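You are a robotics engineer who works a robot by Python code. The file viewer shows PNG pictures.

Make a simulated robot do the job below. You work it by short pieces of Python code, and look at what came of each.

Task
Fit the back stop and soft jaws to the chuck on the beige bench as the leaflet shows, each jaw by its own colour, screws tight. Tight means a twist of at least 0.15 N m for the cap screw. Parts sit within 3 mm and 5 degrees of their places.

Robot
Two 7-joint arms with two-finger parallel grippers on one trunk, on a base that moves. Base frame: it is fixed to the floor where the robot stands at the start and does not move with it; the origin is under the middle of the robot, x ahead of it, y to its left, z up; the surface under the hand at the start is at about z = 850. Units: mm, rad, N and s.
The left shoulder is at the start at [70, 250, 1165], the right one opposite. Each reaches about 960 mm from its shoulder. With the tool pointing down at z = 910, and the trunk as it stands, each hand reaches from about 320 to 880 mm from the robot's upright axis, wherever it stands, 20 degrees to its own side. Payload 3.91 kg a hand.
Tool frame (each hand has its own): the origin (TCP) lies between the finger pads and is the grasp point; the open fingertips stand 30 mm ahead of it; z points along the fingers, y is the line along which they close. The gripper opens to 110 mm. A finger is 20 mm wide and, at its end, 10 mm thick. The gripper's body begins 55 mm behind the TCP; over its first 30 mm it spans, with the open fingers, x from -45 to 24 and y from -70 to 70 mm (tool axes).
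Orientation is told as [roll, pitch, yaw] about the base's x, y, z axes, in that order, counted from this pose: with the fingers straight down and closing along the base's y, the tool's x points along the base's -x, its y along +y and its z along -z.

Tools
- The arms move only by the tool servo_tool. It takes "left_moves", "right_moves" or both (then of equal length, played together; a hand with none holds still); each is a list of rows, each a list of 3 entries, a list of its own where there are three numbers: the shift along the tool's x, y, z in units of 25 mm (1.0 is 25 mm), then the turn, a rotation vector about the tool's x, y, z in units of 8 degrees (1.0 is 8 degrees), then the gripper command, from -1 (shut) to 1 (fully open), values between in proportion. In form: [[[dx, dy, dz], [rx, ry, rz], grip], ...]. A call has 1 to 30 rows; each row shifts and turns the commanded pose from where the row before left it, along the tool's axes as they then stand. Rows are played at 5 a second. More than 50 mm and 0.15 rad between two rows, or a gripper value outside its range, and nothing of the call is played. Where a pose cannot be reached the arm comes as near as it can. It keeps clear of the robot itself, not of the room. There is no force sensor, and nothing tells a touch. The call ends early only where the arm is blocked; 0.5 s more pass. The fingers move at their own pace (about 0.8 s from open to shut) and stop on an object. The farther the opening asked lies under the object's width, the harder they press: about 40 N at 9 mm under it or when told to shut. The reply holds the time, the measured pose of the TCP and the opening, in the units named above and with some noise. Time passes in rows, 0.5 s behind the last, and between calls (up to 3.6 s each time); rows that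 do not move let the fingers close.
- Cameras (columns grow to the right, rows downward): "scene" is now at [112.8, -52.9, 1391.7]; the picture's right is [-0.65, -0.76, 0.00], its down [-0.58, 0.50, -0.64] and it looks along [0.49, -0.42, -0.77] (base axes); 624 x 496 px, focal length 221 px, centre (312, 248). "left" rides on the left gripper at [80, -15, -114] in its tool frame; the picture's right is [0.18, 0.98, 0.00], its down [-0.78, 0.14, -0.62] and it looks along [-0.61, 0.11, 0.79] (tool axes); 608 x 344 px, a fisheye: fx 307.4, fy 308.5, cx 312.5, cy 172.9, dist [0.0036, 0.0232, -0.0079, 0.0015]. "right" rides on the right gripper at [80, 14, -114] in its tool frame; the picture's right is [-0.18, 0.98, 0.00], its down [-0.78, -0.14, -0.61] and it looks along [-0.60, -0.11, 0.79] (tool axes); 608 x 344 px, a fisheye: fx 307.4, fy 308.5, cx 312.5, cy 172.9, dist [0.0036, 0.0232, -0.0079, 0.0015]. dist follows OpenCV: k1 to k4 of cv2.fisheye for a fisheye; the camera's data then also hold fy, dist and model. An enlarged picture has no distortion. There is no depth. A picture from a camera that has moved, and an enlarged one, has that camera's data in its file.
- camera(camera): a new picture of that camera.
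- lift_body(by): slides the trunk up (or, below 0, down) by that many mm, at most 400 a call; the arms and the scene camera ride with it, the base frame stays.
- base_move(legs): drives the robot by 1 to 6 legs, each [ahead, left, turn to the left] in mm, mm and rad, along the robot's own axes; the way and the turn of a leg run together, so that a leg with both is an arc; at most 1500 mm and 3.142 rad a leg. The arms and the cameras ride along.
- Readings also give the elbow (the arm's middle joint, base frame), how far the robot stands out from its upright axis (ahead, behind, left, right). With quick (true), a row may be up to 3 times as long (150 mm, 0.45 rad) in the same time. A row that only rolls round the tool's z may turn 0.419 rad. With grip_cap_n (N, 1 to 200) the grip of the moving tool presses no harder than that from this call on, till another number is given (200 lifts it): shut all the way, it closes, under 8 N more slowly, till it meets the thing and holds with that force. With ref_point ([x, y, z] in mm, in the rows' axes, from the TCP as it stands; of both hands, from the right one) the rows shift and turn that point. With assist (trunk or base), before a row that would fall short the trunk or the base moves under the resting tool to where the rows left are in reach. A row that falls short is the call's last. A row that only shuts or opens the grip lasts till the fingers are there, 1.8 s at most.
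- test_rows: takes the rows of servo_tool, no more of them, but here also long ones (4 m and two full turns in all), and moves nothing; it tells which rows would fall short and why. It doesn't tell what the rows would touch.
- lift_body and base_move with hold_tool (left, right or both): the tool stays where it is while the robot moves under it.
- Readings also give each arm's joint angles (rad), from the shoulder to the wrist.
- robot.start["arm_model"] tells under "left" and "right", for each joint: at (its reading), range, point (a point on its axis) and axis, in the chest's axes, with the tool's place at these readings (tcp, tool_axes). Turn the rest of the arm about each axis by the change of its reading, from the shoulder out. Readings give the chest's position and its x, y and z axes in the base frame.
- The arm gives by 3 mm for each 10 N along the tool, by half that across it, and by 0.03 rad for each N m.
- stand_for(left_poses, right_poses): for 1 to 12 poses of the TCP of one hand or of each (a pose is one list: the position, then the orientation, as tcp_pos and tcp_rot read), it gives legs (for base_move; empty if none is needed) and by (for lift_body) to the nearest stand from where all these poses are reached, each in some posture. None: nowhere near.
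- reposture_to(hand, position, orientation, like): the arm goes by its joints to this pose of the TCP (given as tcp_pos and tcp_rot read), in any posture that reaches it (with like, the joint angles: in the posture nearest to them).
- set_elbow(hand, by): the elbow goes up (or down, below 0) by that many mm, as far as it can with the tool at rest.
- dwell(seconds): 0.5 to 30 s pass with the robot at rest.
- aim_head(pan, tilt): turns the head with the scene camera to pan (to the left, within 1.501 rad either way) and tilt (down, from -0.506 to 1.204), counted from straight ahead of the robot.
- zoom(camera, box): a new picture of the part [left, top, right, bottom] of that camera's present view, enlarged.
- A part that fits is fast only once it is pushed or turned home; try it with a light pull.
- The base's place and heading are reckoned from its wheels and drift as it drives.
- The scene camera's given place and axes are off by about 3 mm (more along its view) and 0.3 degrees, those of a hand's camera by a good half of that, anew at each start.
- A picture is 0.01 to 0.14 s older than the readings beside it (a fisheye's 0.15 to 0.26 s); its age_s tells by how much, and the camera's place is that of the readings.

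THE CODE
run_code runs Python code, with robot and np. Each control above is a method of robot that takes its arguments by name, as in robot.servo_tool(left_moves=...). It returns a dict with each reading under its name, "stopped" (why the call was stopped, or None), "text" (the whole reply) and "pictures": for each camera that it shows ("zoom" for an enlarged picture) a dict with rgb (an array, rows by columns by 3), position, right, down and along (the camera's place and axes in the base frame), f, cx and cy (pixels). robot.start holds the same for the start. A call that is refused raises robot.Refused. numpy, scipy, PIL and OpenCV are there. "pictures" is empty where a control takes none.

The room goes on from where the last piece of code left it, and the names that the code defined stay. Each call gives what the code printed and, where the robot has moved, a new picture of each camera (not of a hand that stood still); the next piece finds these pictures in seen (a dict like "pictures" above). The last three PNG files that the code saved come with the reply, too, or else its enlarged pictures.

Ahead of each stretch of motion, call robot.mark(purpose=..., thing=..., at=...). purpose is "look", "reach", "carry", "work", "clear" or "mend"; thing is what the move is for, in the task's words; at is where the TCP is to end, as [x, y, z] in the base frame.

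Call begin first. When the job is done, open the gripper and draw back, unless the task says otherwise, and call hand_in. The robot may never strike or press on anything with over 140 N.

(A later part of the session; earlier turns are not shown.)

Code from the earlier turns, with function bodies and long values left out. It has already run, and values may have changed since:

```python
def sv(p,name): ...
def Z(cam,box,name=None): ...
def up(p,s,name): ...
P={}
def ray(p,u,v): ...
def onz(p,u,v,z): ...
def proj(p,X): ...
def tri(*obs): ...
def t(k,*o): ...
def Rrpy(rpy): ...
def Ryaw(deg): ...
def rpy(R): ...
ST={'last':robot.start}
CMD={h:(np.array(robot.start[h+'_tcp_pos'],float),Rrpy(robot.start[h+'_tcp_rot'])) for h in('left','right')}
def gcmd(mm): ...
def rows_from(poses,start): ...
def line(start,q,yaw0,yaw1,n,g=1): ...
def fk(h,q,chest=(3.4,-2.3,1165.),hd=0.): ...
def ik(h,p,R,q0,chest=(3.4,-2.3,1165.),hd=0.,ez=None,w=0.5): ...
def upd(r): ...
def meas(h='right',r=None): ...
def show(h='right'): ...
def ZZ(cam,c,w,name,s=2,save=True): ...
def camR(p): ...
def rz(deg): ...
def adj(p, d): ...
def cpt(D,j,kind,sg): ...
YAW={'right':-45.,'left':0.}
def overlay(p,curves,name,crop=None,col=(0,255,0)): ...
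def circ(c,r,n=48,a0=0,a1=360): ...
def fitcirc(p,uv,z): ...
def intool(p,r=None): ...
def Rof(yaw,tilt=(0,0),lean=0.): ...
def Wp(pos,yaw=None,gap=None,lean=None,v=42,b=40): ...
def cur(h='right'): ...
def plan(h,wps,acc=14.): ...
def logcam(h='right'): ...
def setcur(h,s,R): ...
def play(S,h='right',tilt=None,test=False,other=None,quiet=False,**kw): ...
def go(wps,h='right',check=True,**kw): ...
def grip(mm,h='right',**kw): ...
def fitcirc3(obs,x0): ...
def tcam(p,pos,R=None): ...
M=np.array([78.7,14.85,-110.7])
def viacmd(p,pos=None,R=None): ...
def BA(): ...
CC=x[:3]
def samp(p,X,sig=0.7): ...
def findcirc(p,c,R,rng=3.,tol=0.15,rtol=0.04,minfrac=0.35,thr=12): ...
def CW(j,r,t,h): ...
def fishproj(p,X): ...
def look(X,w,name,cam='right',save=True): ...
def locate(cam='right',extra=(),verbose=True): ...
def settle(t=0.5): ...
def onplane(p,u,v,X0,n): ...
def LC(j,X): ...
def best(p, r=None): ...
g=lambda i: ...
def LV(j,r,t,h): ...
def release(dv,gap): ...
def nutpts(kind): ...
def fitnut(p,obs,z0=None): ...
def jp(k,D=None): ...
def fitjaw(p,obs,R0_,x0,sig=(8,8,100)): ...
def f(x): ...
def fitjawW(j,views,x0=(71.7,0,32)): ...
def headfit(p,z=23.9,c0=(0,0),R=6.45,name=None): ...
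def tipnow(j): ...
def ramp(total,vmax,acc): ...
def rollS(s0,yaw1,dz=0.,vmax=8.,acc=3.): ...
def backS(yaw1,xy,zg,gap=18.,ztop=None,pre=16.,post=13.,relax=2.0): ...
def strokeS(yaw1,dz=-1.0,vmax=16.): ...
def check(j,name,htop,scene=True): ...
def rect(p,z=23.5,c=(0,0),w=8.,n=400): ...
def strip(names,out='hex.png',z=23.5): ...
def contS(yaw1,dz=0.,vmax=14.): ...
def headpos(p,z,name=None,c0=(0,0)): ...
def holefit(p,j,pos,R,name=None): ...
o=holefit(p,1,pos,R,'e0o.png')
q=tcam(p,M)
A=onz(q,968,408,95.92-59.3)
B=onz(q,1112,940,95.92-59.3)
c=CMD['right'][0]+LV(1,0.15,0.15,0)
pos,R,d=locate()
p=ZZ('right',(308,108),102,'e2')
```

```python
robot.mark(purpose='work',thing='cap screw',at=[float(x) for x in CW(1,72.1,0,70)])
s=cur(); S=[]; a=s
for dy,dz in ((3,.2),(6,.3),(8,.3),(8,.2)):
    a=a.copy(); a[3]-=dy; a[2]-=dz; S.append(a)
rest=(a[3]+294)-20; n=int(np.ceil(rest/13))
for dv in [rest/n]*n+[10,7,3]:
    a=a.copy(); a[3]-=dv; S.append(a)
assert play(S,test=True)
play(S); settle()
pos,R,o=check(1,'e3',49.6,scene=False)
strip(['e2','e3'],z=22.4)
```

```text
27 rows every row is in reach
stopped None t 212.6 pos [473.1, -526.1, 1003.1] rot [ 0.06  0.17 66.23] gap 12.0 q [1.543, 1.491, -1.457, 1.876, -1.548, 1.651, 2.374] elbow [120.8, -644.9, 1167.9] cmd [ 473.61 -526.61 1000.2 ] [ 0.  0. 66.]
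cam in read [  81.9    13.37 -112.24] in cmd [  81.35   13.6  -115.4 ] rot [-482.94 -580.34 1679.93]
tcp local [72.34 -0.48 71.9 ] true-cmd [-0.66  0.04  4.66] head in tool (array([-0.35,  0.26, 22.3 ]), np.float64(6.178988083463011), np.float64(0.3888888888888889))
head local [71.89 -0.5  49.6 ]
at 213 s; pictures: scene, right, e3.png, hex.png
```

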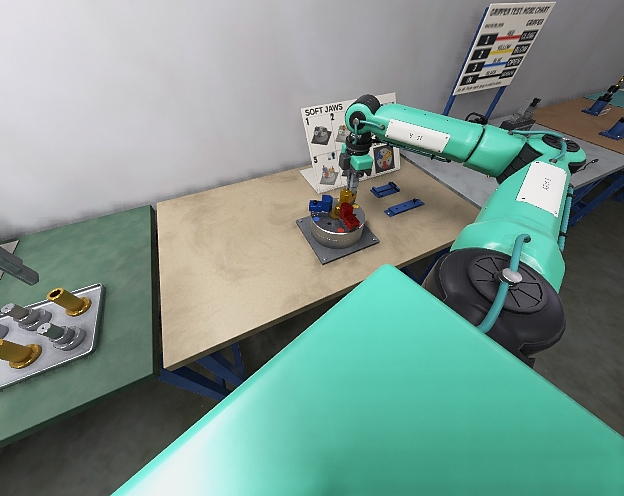

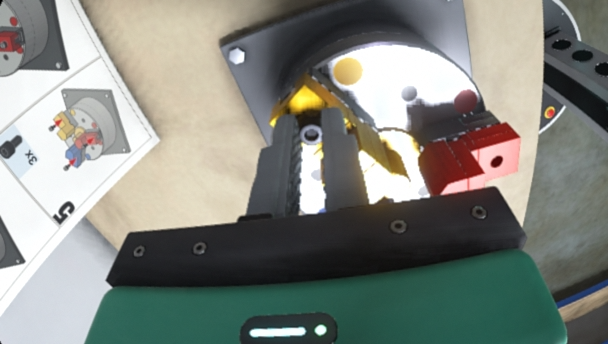

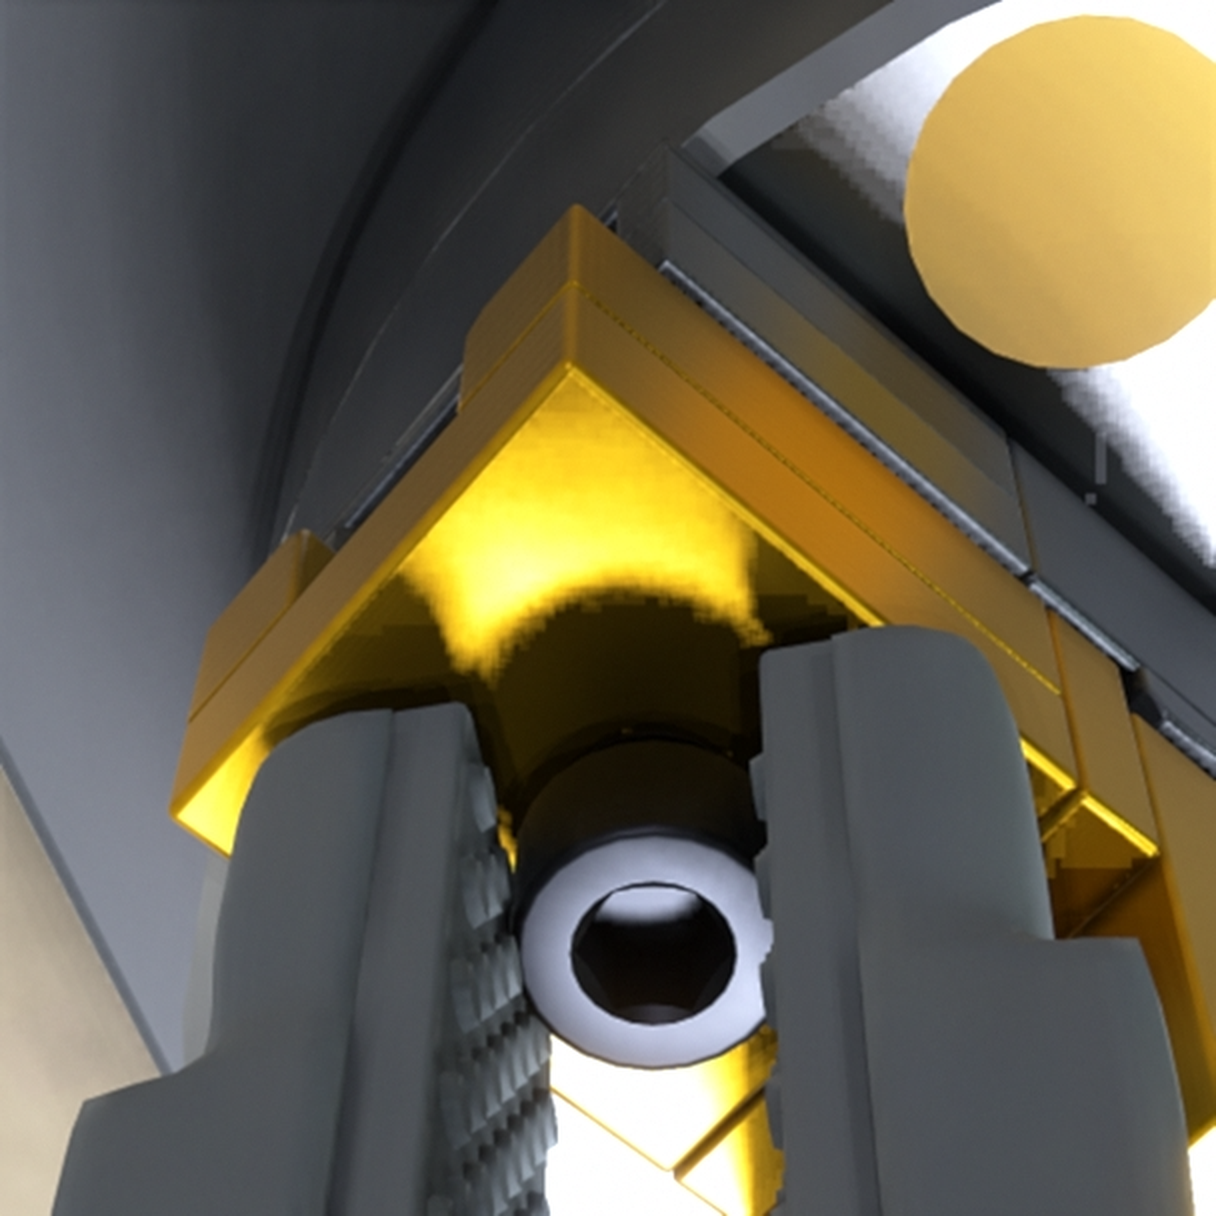

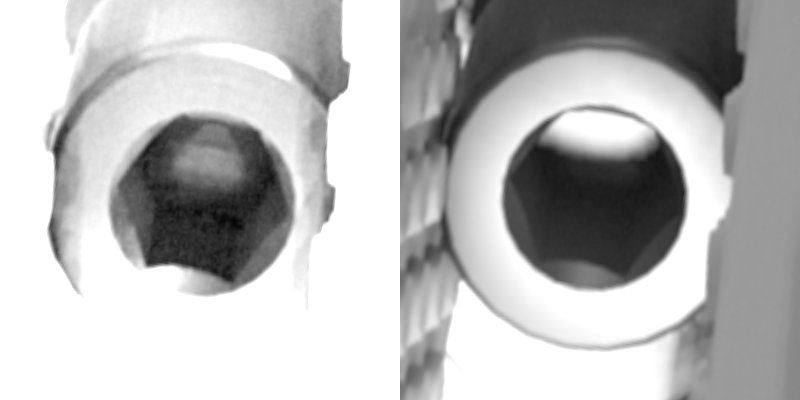

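```python
def hexang(p,z):
    q=tcam(p,M); o=headfit(p,z=z); c=o[0] if o else np.array([0,0,z]); best_=(-1,)
    sN=np.linspace(-1.45,1.45,11); phs=np.arange(0,60,1.5)
    def score(cx,cy,ph):
        an=np.radians(ph[:,None,None]+60*np.arange(6)[None,:,None]); n=np.stack([np.cos(an),np.sin(an),0*an],-1); t=np.stack([-np.sin(an),np.cos(an),0*an],-1)
        X=np.array([cx,cy,z])+3.0*n+sN[None,None,:,None]*t; X[...,2]+=(3.55-np.hypot(3,sN))-0.25
        a=samp(q,X+0.13*n,sig=0.7).mean(-1); b=samp(q,X-0.13*n,sig=0.7).mean(-1)
        g=np.abs(np.log(a+4)-np.log(b+4)); w=(n[...,0]<0.3)*1.
        return (np.minimum(g,0.5)*w).sum((1,2))/(w.sum((1,2))*len(sN))
    # socket rim first
    an=np.radians(np.arange(0,360,6)); U=np.c_[np.cos(an),np.sin(an),0*an]; bb=(-1,)
    for dx in np.arange(-.8,.81,.1):
        for dy in np.arange(-.6,.61,.1):
            for Rr in (3.62,3.72,3.82):
                cc=np.array([c[0]+dx,c[1]+dy,z-0.3]); v=np.log(samp(q,cc+U*(Rr+.12)).mean(-1)+4)-np.log(samp(q,cc+U*(Rr-.12)).mean(-1)+4)
                v=np.minimum(np.abs(v),0.4).mean()
                if v>bb[0]: bb=(v,cc,Rr)
    cc=bb[1]
    for dx in (-.1,0,.1):
        for dy in (-.1,0,.1):
            sc=score(cc[0]+dx,cc[1]+dy,phs); k=sc.argmax()
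            if sc[k]>best_[0]: best_=(sc[k],phs[k],np.median(sc))
    return round(best_[1],1),round(best_[0]/best_[2],1),np.round(cc[:2],2)
for nm,z in (('b0',23),('b1',23),('c0',23.5),('c1',23.5),('c2',23.4),('c3',23.4),('c4',24.4),('c5',24.4),('c6',24.6),('c7',24.6),('c8',23.8),('c9',23.7),('d2',22.4),('e2',22.4),('e3',22.4)):
    print(nm,hexang(P[nm],z))
```

```text
b0 (np.float64(1.5), np.float64(1.7), array([ 0.41, -0.18]))
b1 (np.float64(18.0), np.float64(1.2), array([-1.05, -1.73]))
c0 (np.float64(30.0), np.float64(1.7), array([ 0.47, -0.42]))
c1 (np.float64(31.5), np.float64(1.7), array([ 0.35, -0.22]))
c2 (np.float64(0.0), np.float64(1.9), array([ 0.13, -0.7 ]))
c3 (np.float64(0.0), np.float64(1.9), array([ 0.06, -0.02]))
c4 (np.float64(28.5), np.float64(1.6), array([ 0.18, -0.05]))
c5 (np.float64(30.0), np.float64(1.8), array([-0.02, -0.1 ]))
c6 (np.float64(3.0), np.float64(1.8), array([-0.43, -0.06]))
c7 (np.float64(1.5), np.float64(2.1), array([-0.54, -0.13]))
c8 (np.float64(12.0), np.float64(2.4), array([ 0.86, -0.25]))
c9 (np.float64(51.0), np.float64(1.8), array([-0.73, -0.  ]))
d2 (np.float64(10.5), np.float64(2.3), array([-0.05, -0.08]))
e2 (np.float64(10.5), np.float64(1.9), array([-0.23,  0.15]))
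e3 (np.float64(12.0), np.float64(2.2), array([-0.03,  0.01]))
at 213 s; pictures: none, as the robot has not moved
```

```python
def chk(j,name,htop,save=False):
    pos,R,d=locate(verbose=False); l=LC(j,pos); p=ZZ('right',(308,108),102,name,save=save); z=l[2]-htop
    ha=hexang(p,z); hp=np.r_[ha[2],z]
    print(name,'t',ST['last']['time'],'gap',ST['last']['right_finger_gap'],'tcp',l,'true-cmd',pos-CMD['right'][0],'head tool',hp,'head local',LC(j,pos+R@hp)[:2],'hex',ha[0],ha[1])
    return dict(l=l,off=pos-CMD['right'][0],hp=hp,hex=ha[0],pos=pos,R=R)
def cycle(j,name,htop,y0,y1,zg,xy=None,relax=1.5,dz=-0.9,gap=17.,pre=16.,save=False,vmax=16.):
    S=backS(y0,CMD['right'][0][:2] if xy is None else xy,zg,gap=gap,relax=relax,pre=pre)
    assert play(S,test=True); play(S,quiet=True); settle()
    a=chk(j,name+'a',htop,save)
    if np.hypot(*a['hp'][:2])>0.95 or a['l'][2]<68.8 or a['hp'][2]>26: print('HOLD'); up(P[name+'a'],2,name+'a.png'); return a,None
    S=strokeS(y1,dz=dz,vmax=vmax); assert play(S,test=True); play(S,quiet=True); settle()
    b=chk(j,name+'b',htop-1.25*(y0-y1)/360,save); print('slip mod 60:',(a['hex']-b['hex']+30)%60-30)
    return a,b
a,b=cycle(1,'f2',49.5,-40,-294,1002.4,relax=2.2,save=True)
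```

```text
22 rows every row is in reach
f2a t 218.2 gap 16.9 tcp [71.28 -0.14 72.62] true-cmd [-0.61  1.16  3.19] head tool [ 0.14 -0.41 23.12] head local [71.28 -0.6 ] hex 22.5 1.8
21 rows every row is in reach
f2b t 223.5 gap 11.3 tcp [72.08 -0.18 71.43] true-cmd [-0.44  0.37  2.9 ] head tool [ 0.71  0.03 22.82] head local [72.56 -0.72] hex 22.5 1.7
slip mod 60: 0.0
at 223 s; pictures: scene, f2a.png, f2b.png
```

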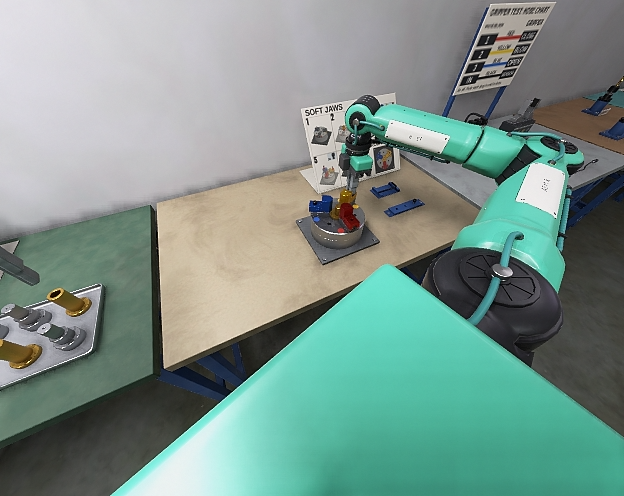

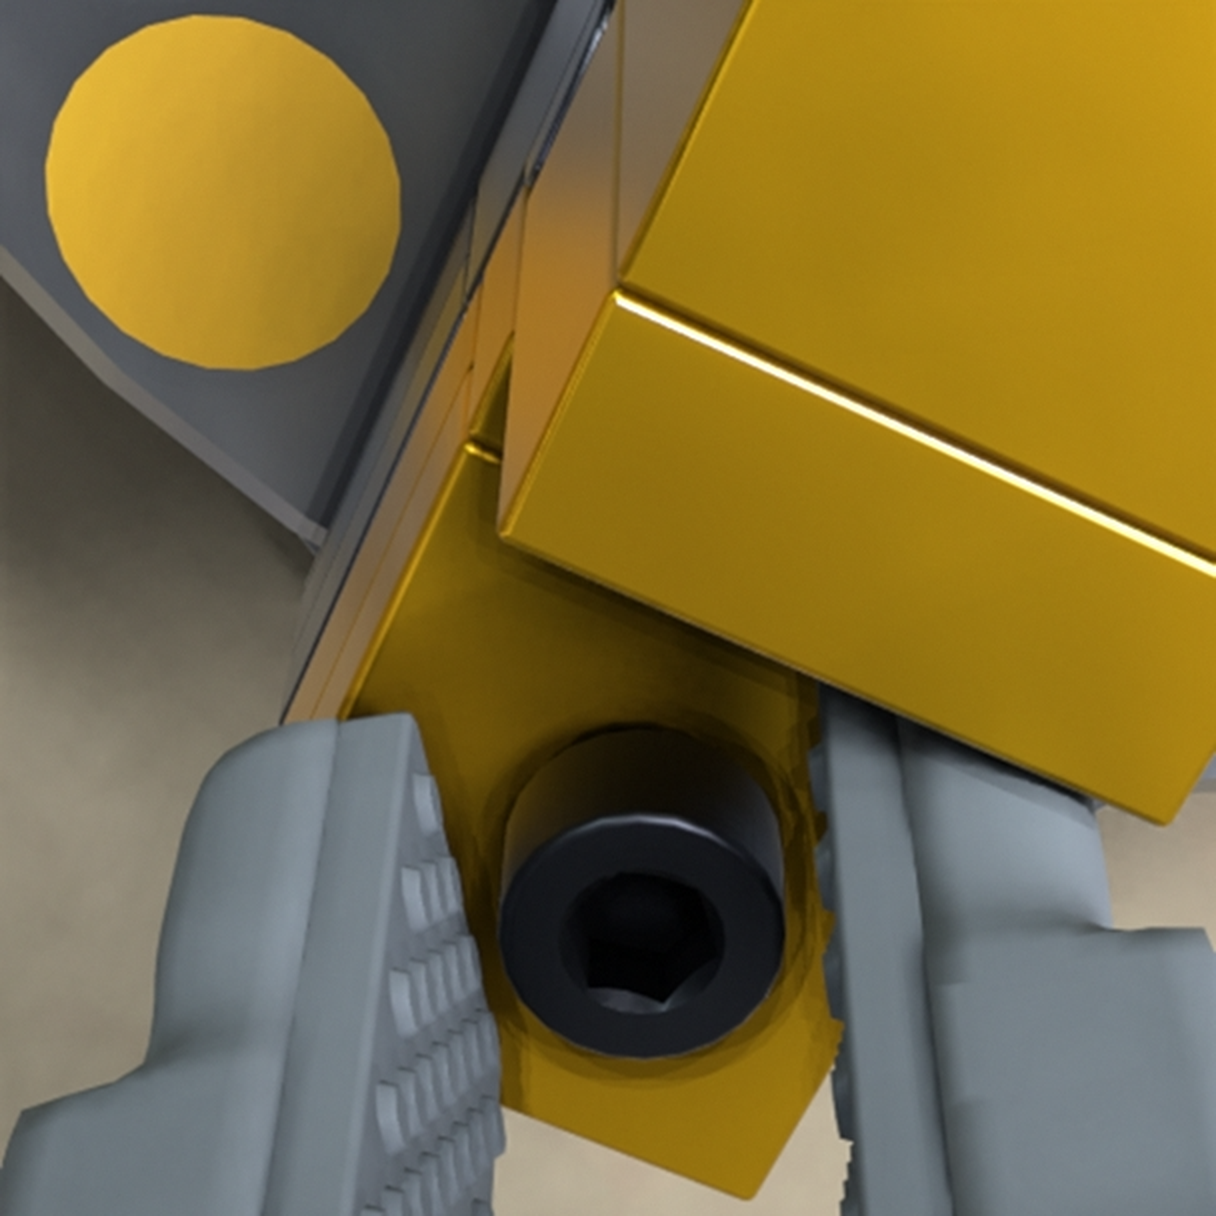

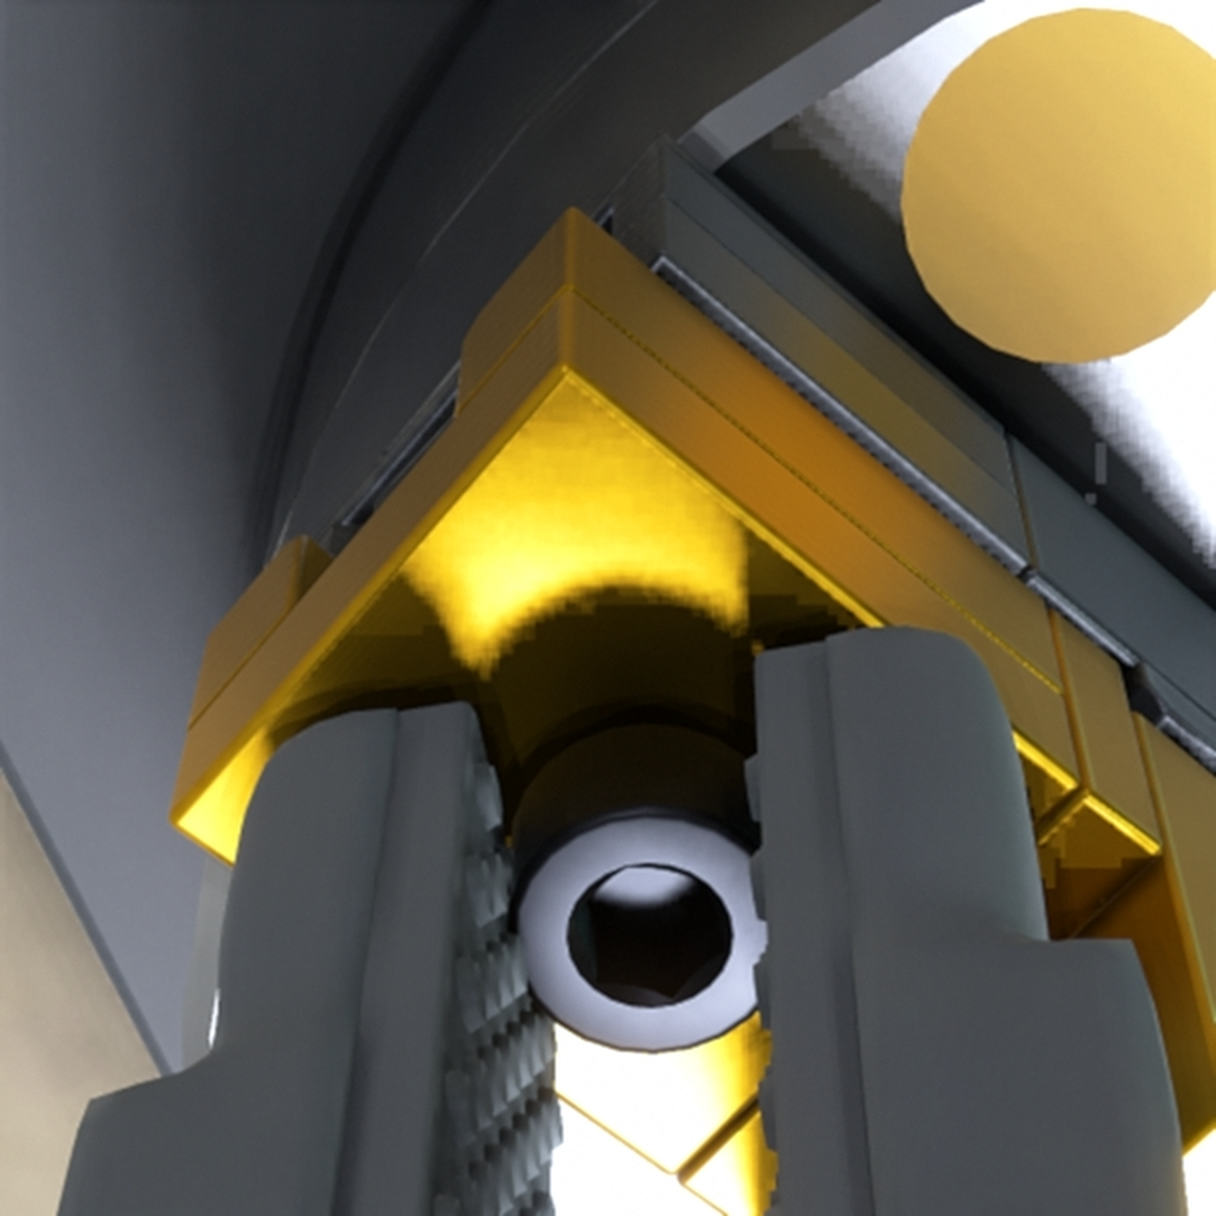

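```python
xy=(CMD['right'][0]+LV(1,0.35,-0.1,0))[:2]
a,b=cycle(1,'f3',47.6,-40,-294,1001.3,xy=xy,relax=0.6)
if b is not None and abs((a['hex']-b['hex']+30)%60-30)<5:
    a,b=cycle(1,'f4',46.7,-40,-294,CC[2]+70.7-a['off'][2],relax=0.6,save=True)
```

```text
22 rows every row is in reach
f3a t 228.9 gap 17.6 tcp [73.49 -0.24 71.38] true-cmd [-0.12 -0.64  3.04] head tool [ 1.3   0.65 23.78] head local [71.92 -0.42] hex 37.5 1.8
HOLD
at 229 s; pictures: scene, right, f3a.png
```

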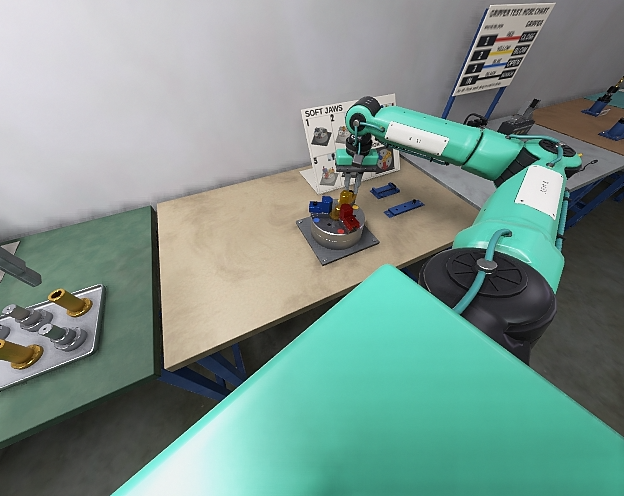

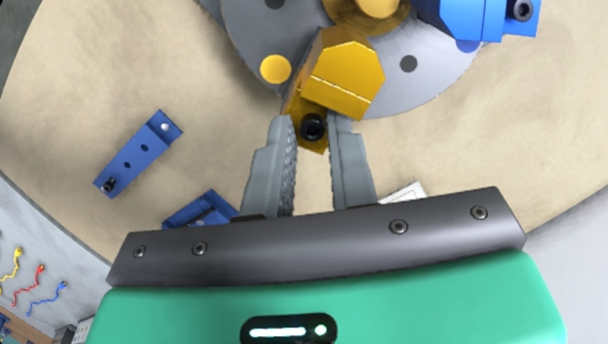

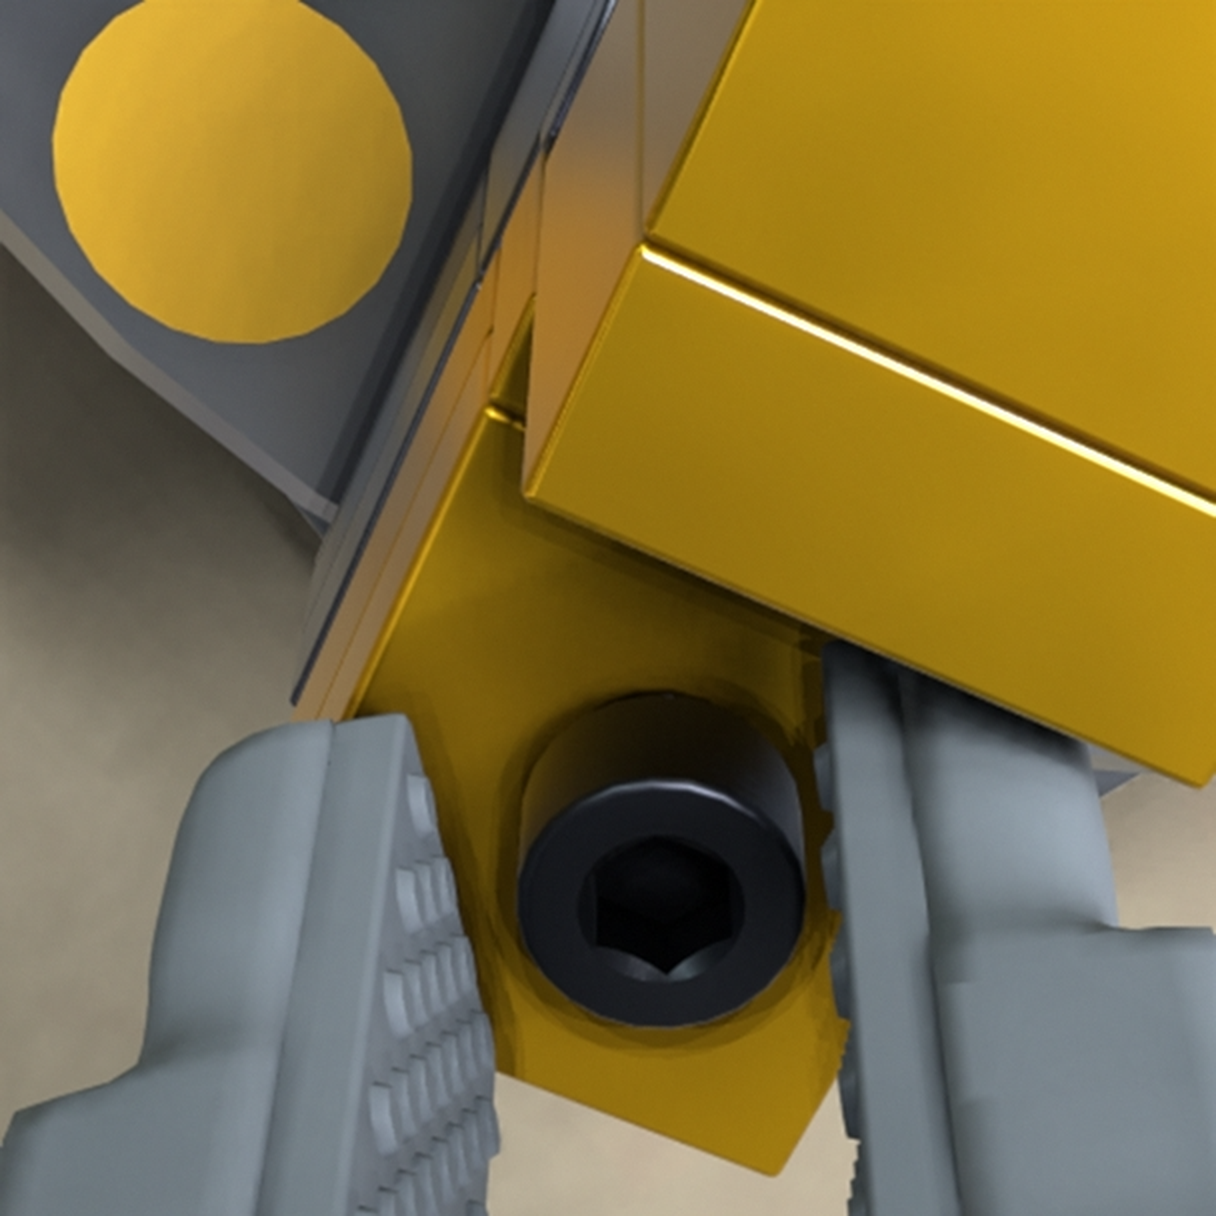

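```python
def nudge(dv):
    s=cur(); s[:3]+=dv; play([s],quiet=True); settle()
def stroke(j,name,htop,a,y1,dz=-0.9,save=False,vmax=16.):
    y0=YAW['right']; S=strokeS(y1,dz=dz,vmax=vmax); assert play(S,test=True); play(S,quiet=True); settle()
    b=chk(j,name+'b',htop-1.25*(y0-y1)/360,save); print('slip mod 60:',(a['hex']-b['hex']+30)%60-30); return b
nudge(LV(1,-0.8,0,0)); a=chk(1,'f3a',47.6)
if np.hypot(*a['hp'][:2])<0.95: b=stroke(1,'f3',47.6,a,-294,save=True)
```

```text
f3a t 229.9 gap 17.6 tcp [72.68 -0.78 71.21] true-cmd [-0.65 -0.77  2.88] head tool [ 0.31  0.63 23.61] head local [71.93 -0.42] hex 37.5 1.8
21 rows every row is in reach
f3b t 235.2 gap 11.5 tcp [72.3  -0.08 70.04] true-cmd [-0.07 -0.23  2.6 ] head tool [ 0.47 -0.2  23.32] head local [72.68 -0.24] hex 36.0 1.8
slip mod 60: 1.5
at 235 s; pictures: scene, right, f3b.png
```

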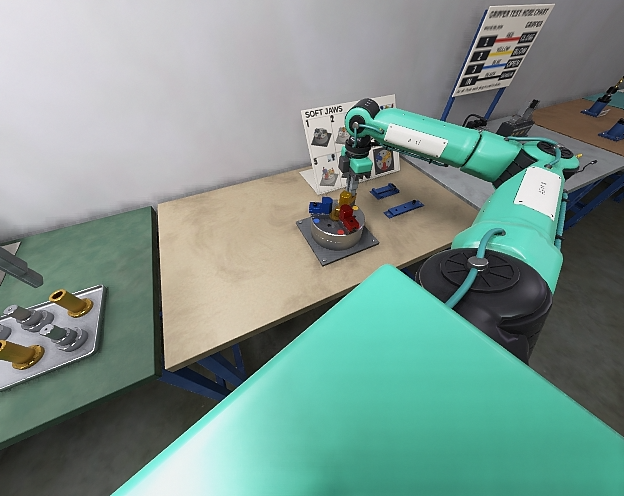

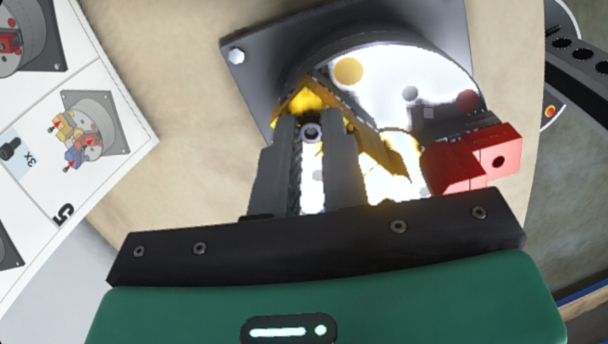

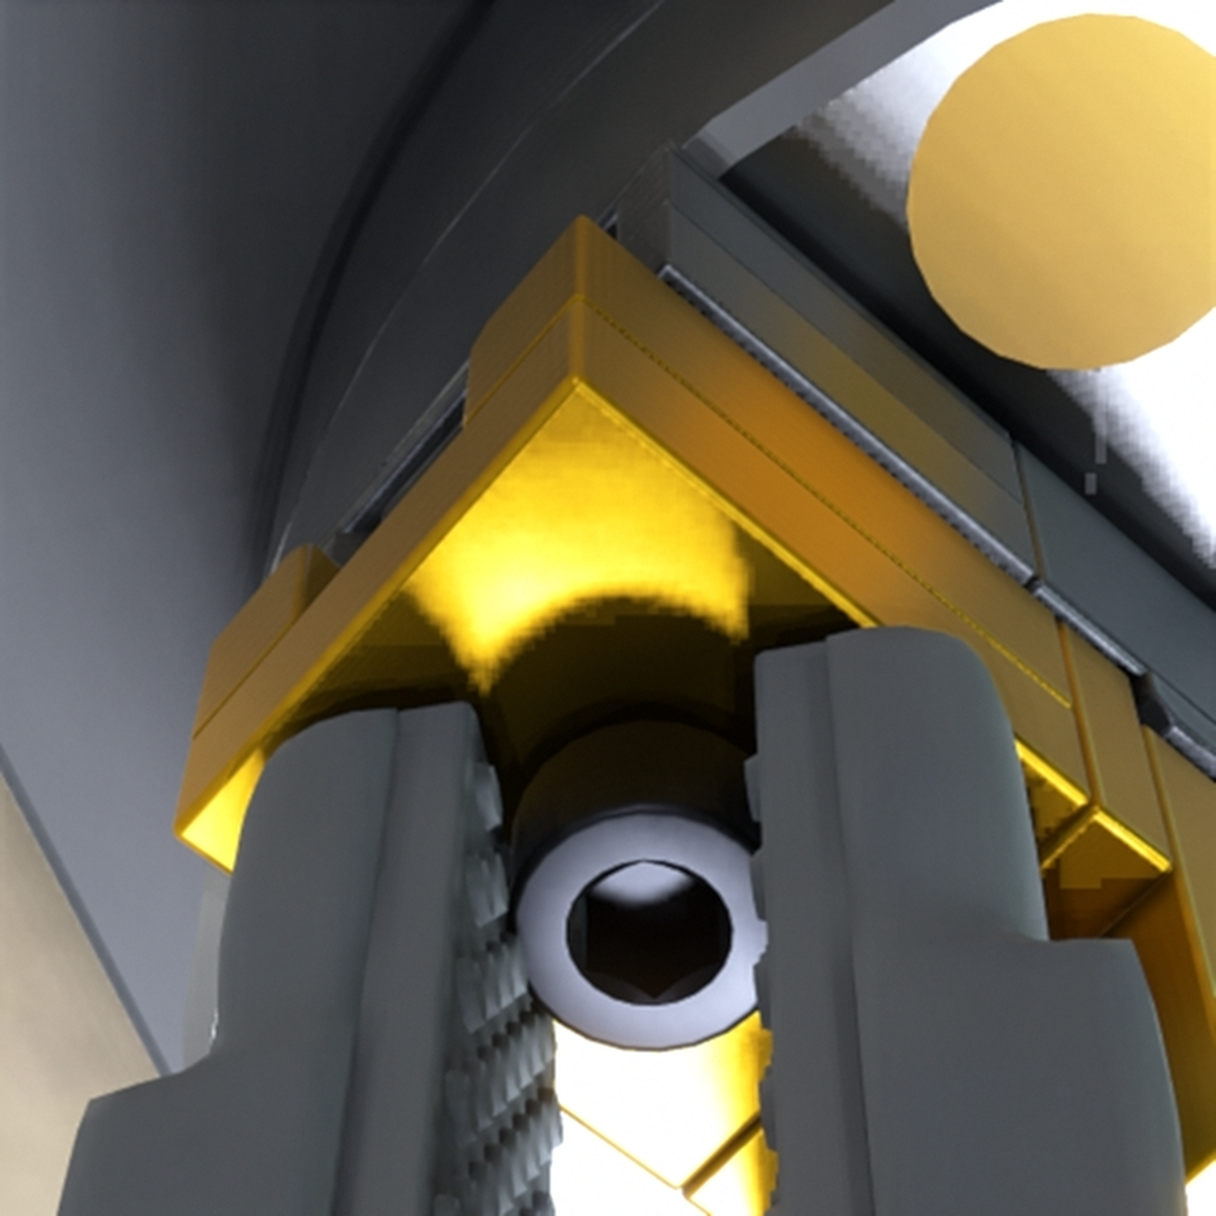

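```python
def cycle(j,name,htop,y0,y1,zg,xy=None,relax=1.5,dz=-0.9,gap=17.,pre=16.,save=False,vmax=16.):
    S=backS(y0,CMD['right'][0][:2] if xy is None else xy,zg,gap=gap,relax=relax,pre=pre)
    assert play(S,test=True); play(S,quiet=True); settle()
    a=chk(j,name+'a',htop,save)
    if 0.95<np.hypot(*a['hp'][:2])<2:
        nudge(a['R']@np.r_[a['hp'][:2],0]*0.65); a=chk(j,name+'a',htop,save)
    if np.hypot(*a['hp'][:2])>0.95 or a['l'][2]<68.8 or a['hp'][2]>26: print('HOLD'); up(P[name+'a'],2,name+'a.png'); return a,None
    return a,stroke(j,name,htop,a,y1,dz,save,vmax)
a,b=cycle(1,'f4',46.4,-40,-294,1000.5,relax=0.6,dz=-0.7,save=True)
```

```text
22 rows every row is in reach
f4a t 240.5 gap 17.2 tcp [71.65  0.45 70.37] true-cmd [0.27 0.53 2.83] head tool [ 0.13 -1.   23.97] head local [72.13 -0.42] hex 48.0 1.9
f4a t 241.5 gap 17.2 tcp [71.52 -0.64 70.35] true-cmd [-0.33  0.82  2.81] head tool [-0.65 -0.02 23.95] head local [72.12 -0.29] hex 45.0 1.8
21 rows every row is in reach
f4b t 246.9 gap 11.8 tcp [72.54 -0.26 69.94] true-cmd [ 0.3  -0.06  3.1 ] head tool [ 0.17 -0.06 24.42] head local [72.76 -0.35] hex 46.5 2.0
slip mod 60: -1.5
at 247 s; pictures: scene, f4a.png, f4b.png
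```

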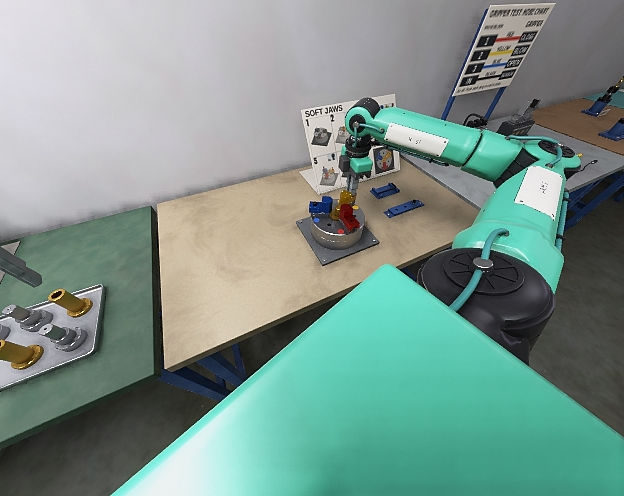

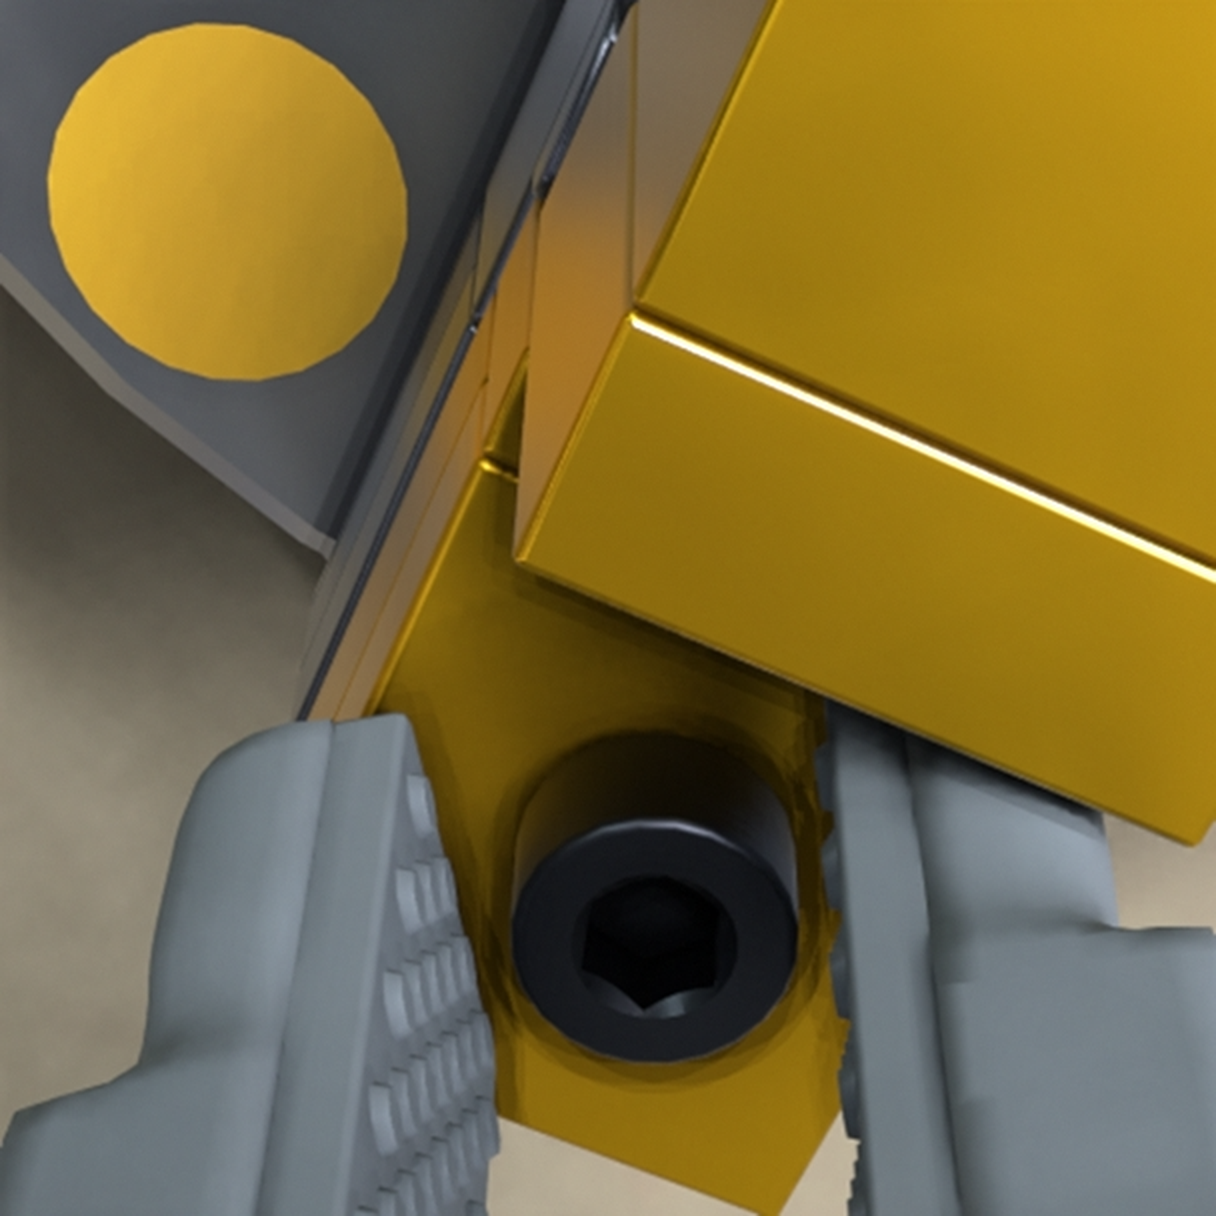

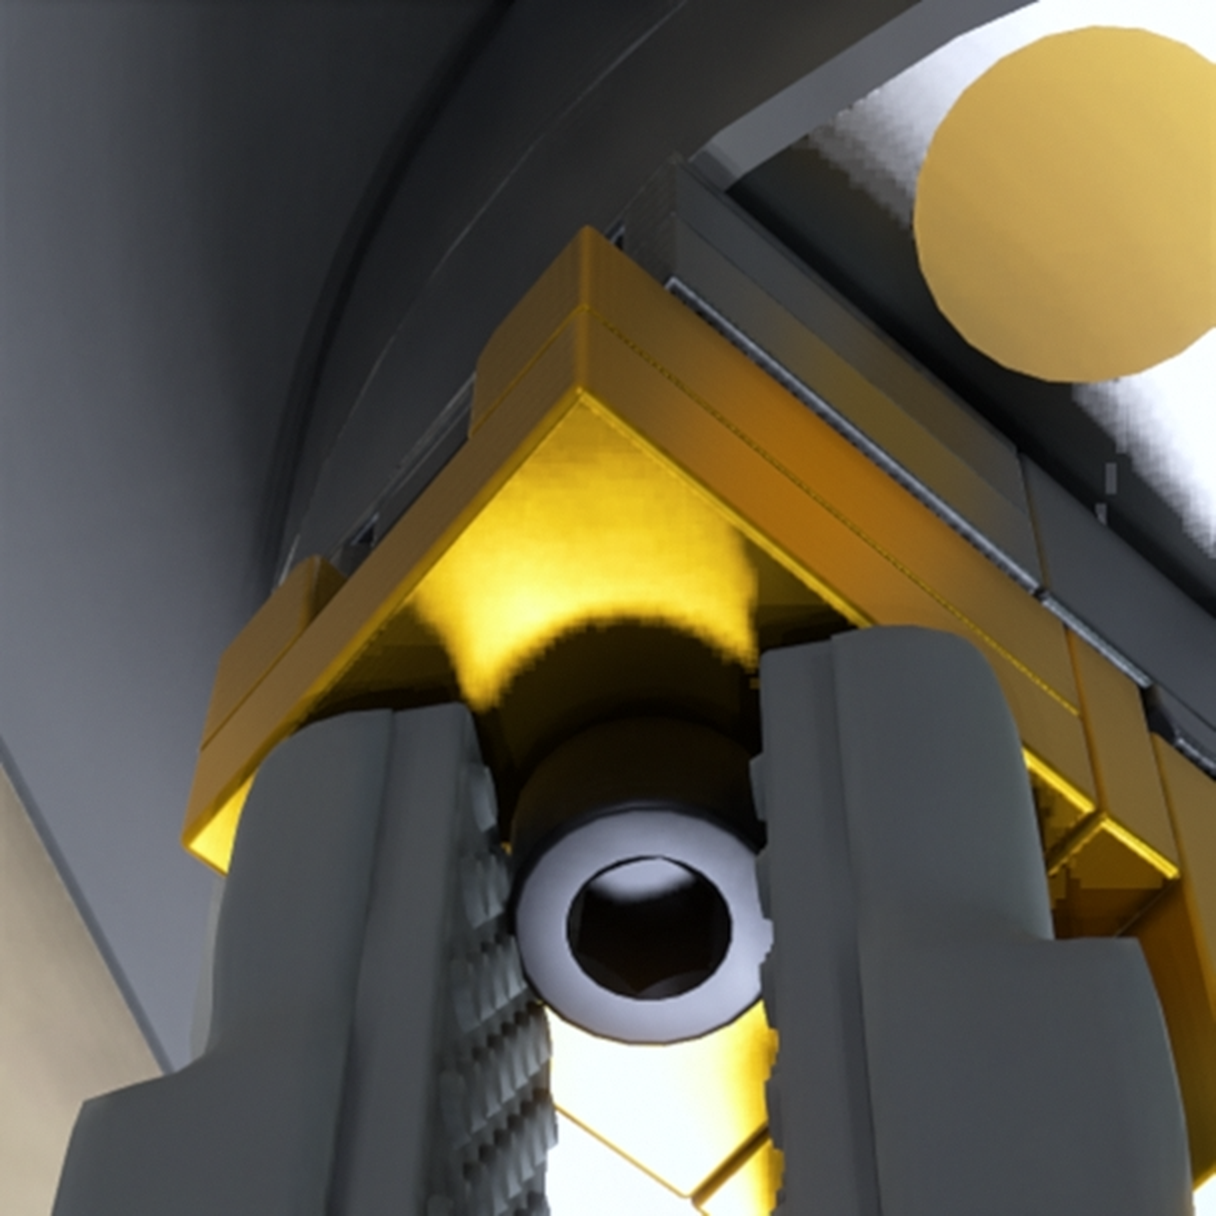

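```python
xy=(CMD['right'][0]+LV(1,0.35,0.2,0))[:2]
a,b=cycle(1,'f5',45.4,-40,-270,999.9,xy=xy,relax=0.6,dz=-0.2,vmax=14)
if b is not None:
    play(contS(-294),quiet=True); settle(); c_=chk(1,'f5c',45.3,True); print('last 24 deg slip',(b['hex']-c_['hex']+30)%60-30)
    strip(['f5a','f5b','f5c'],z=24.5)
```

```text
22 rows every row is in reach
f5a t 252.4 gap 17.0 tcp [71.39 -0.29 70.35] true-cmd [-0.31  1.33  3.42] head tool [-1.47 -1.18 24.95] head local [73.16 -0.38] hex 4.5 1.9
f5a t 253.4 gap 17.0 tcp [73.07 -0.21 70.26] true-cmd [-0.04  0.93  3.33] head tool [-0.06 -0.1  24.86] head local [73.07 -0.26] hex 3.0 1.8
21 rows every row is in reach
f5b t 258.7 gap 11.9 tcp [73.51 -0.75 69.63] true-cmd [-0.44  0.36  2.9 ] head tool [-0.33 -0.11 25.03] head local [73.29 -0.46] hex 3.0 2.0
slip mod 60: 0.0
f5c t 260.4 gap 11.9 tcp [73.35 -0.75 69.45] true-cmd [-0.49  0.52  2.72] head tool [ 0.16 -0.06 24.15] head local [73.49 -0.68] hex 4.5 2.1
last 24 deg slip -1.5
at 260 s; pictures: scene, f5c.png, hex.png
```

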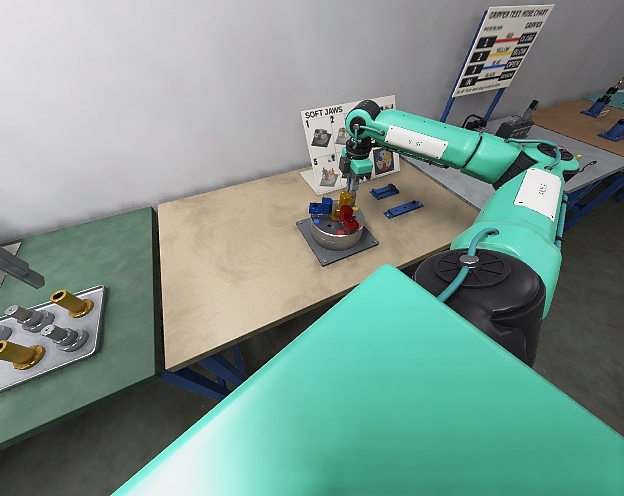

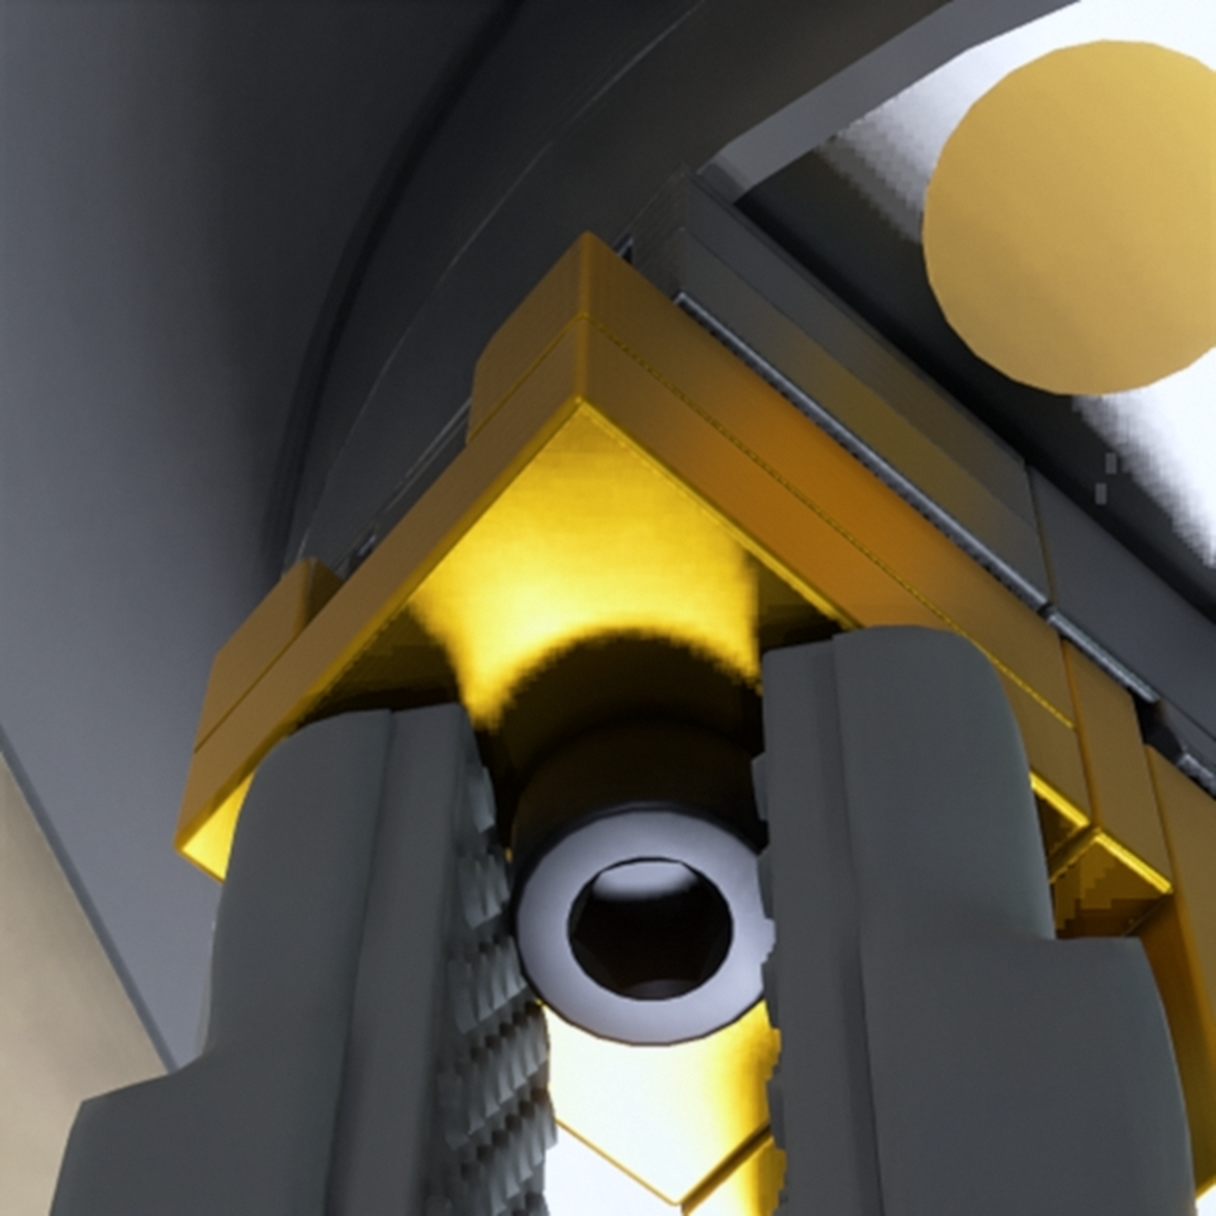

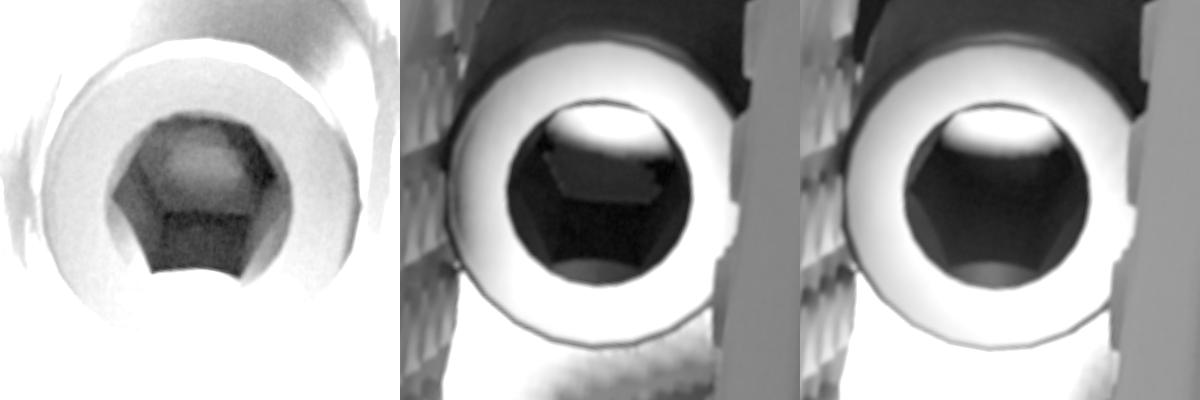

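```python
print('cmd local',LC(1,CMD['right'][0]))
xy=(CMD['right'][0]+LV(1,-0.2,0.1,0))[:2]
S=backS(-40,xy,999.9,gap=17,relax=0.4); assert play(S,test=True); play(S,quiet=True); settle()
a=chk(1,'f6a',45.4,True)
```

```text
cmd local [73.97 -0.41 66.73]
22 rows every row is in reach
f6a t 266.0 gap 17.1 tcp [72.19 -0.54 70.31] true-cmd [-0.63  1.47  3.37] head tool [-0.86 -0.53 24.91] head local [73.08 -0.47] hex 15.0 1.8
at 266 s; pictures: scene, right, f6a.png
```

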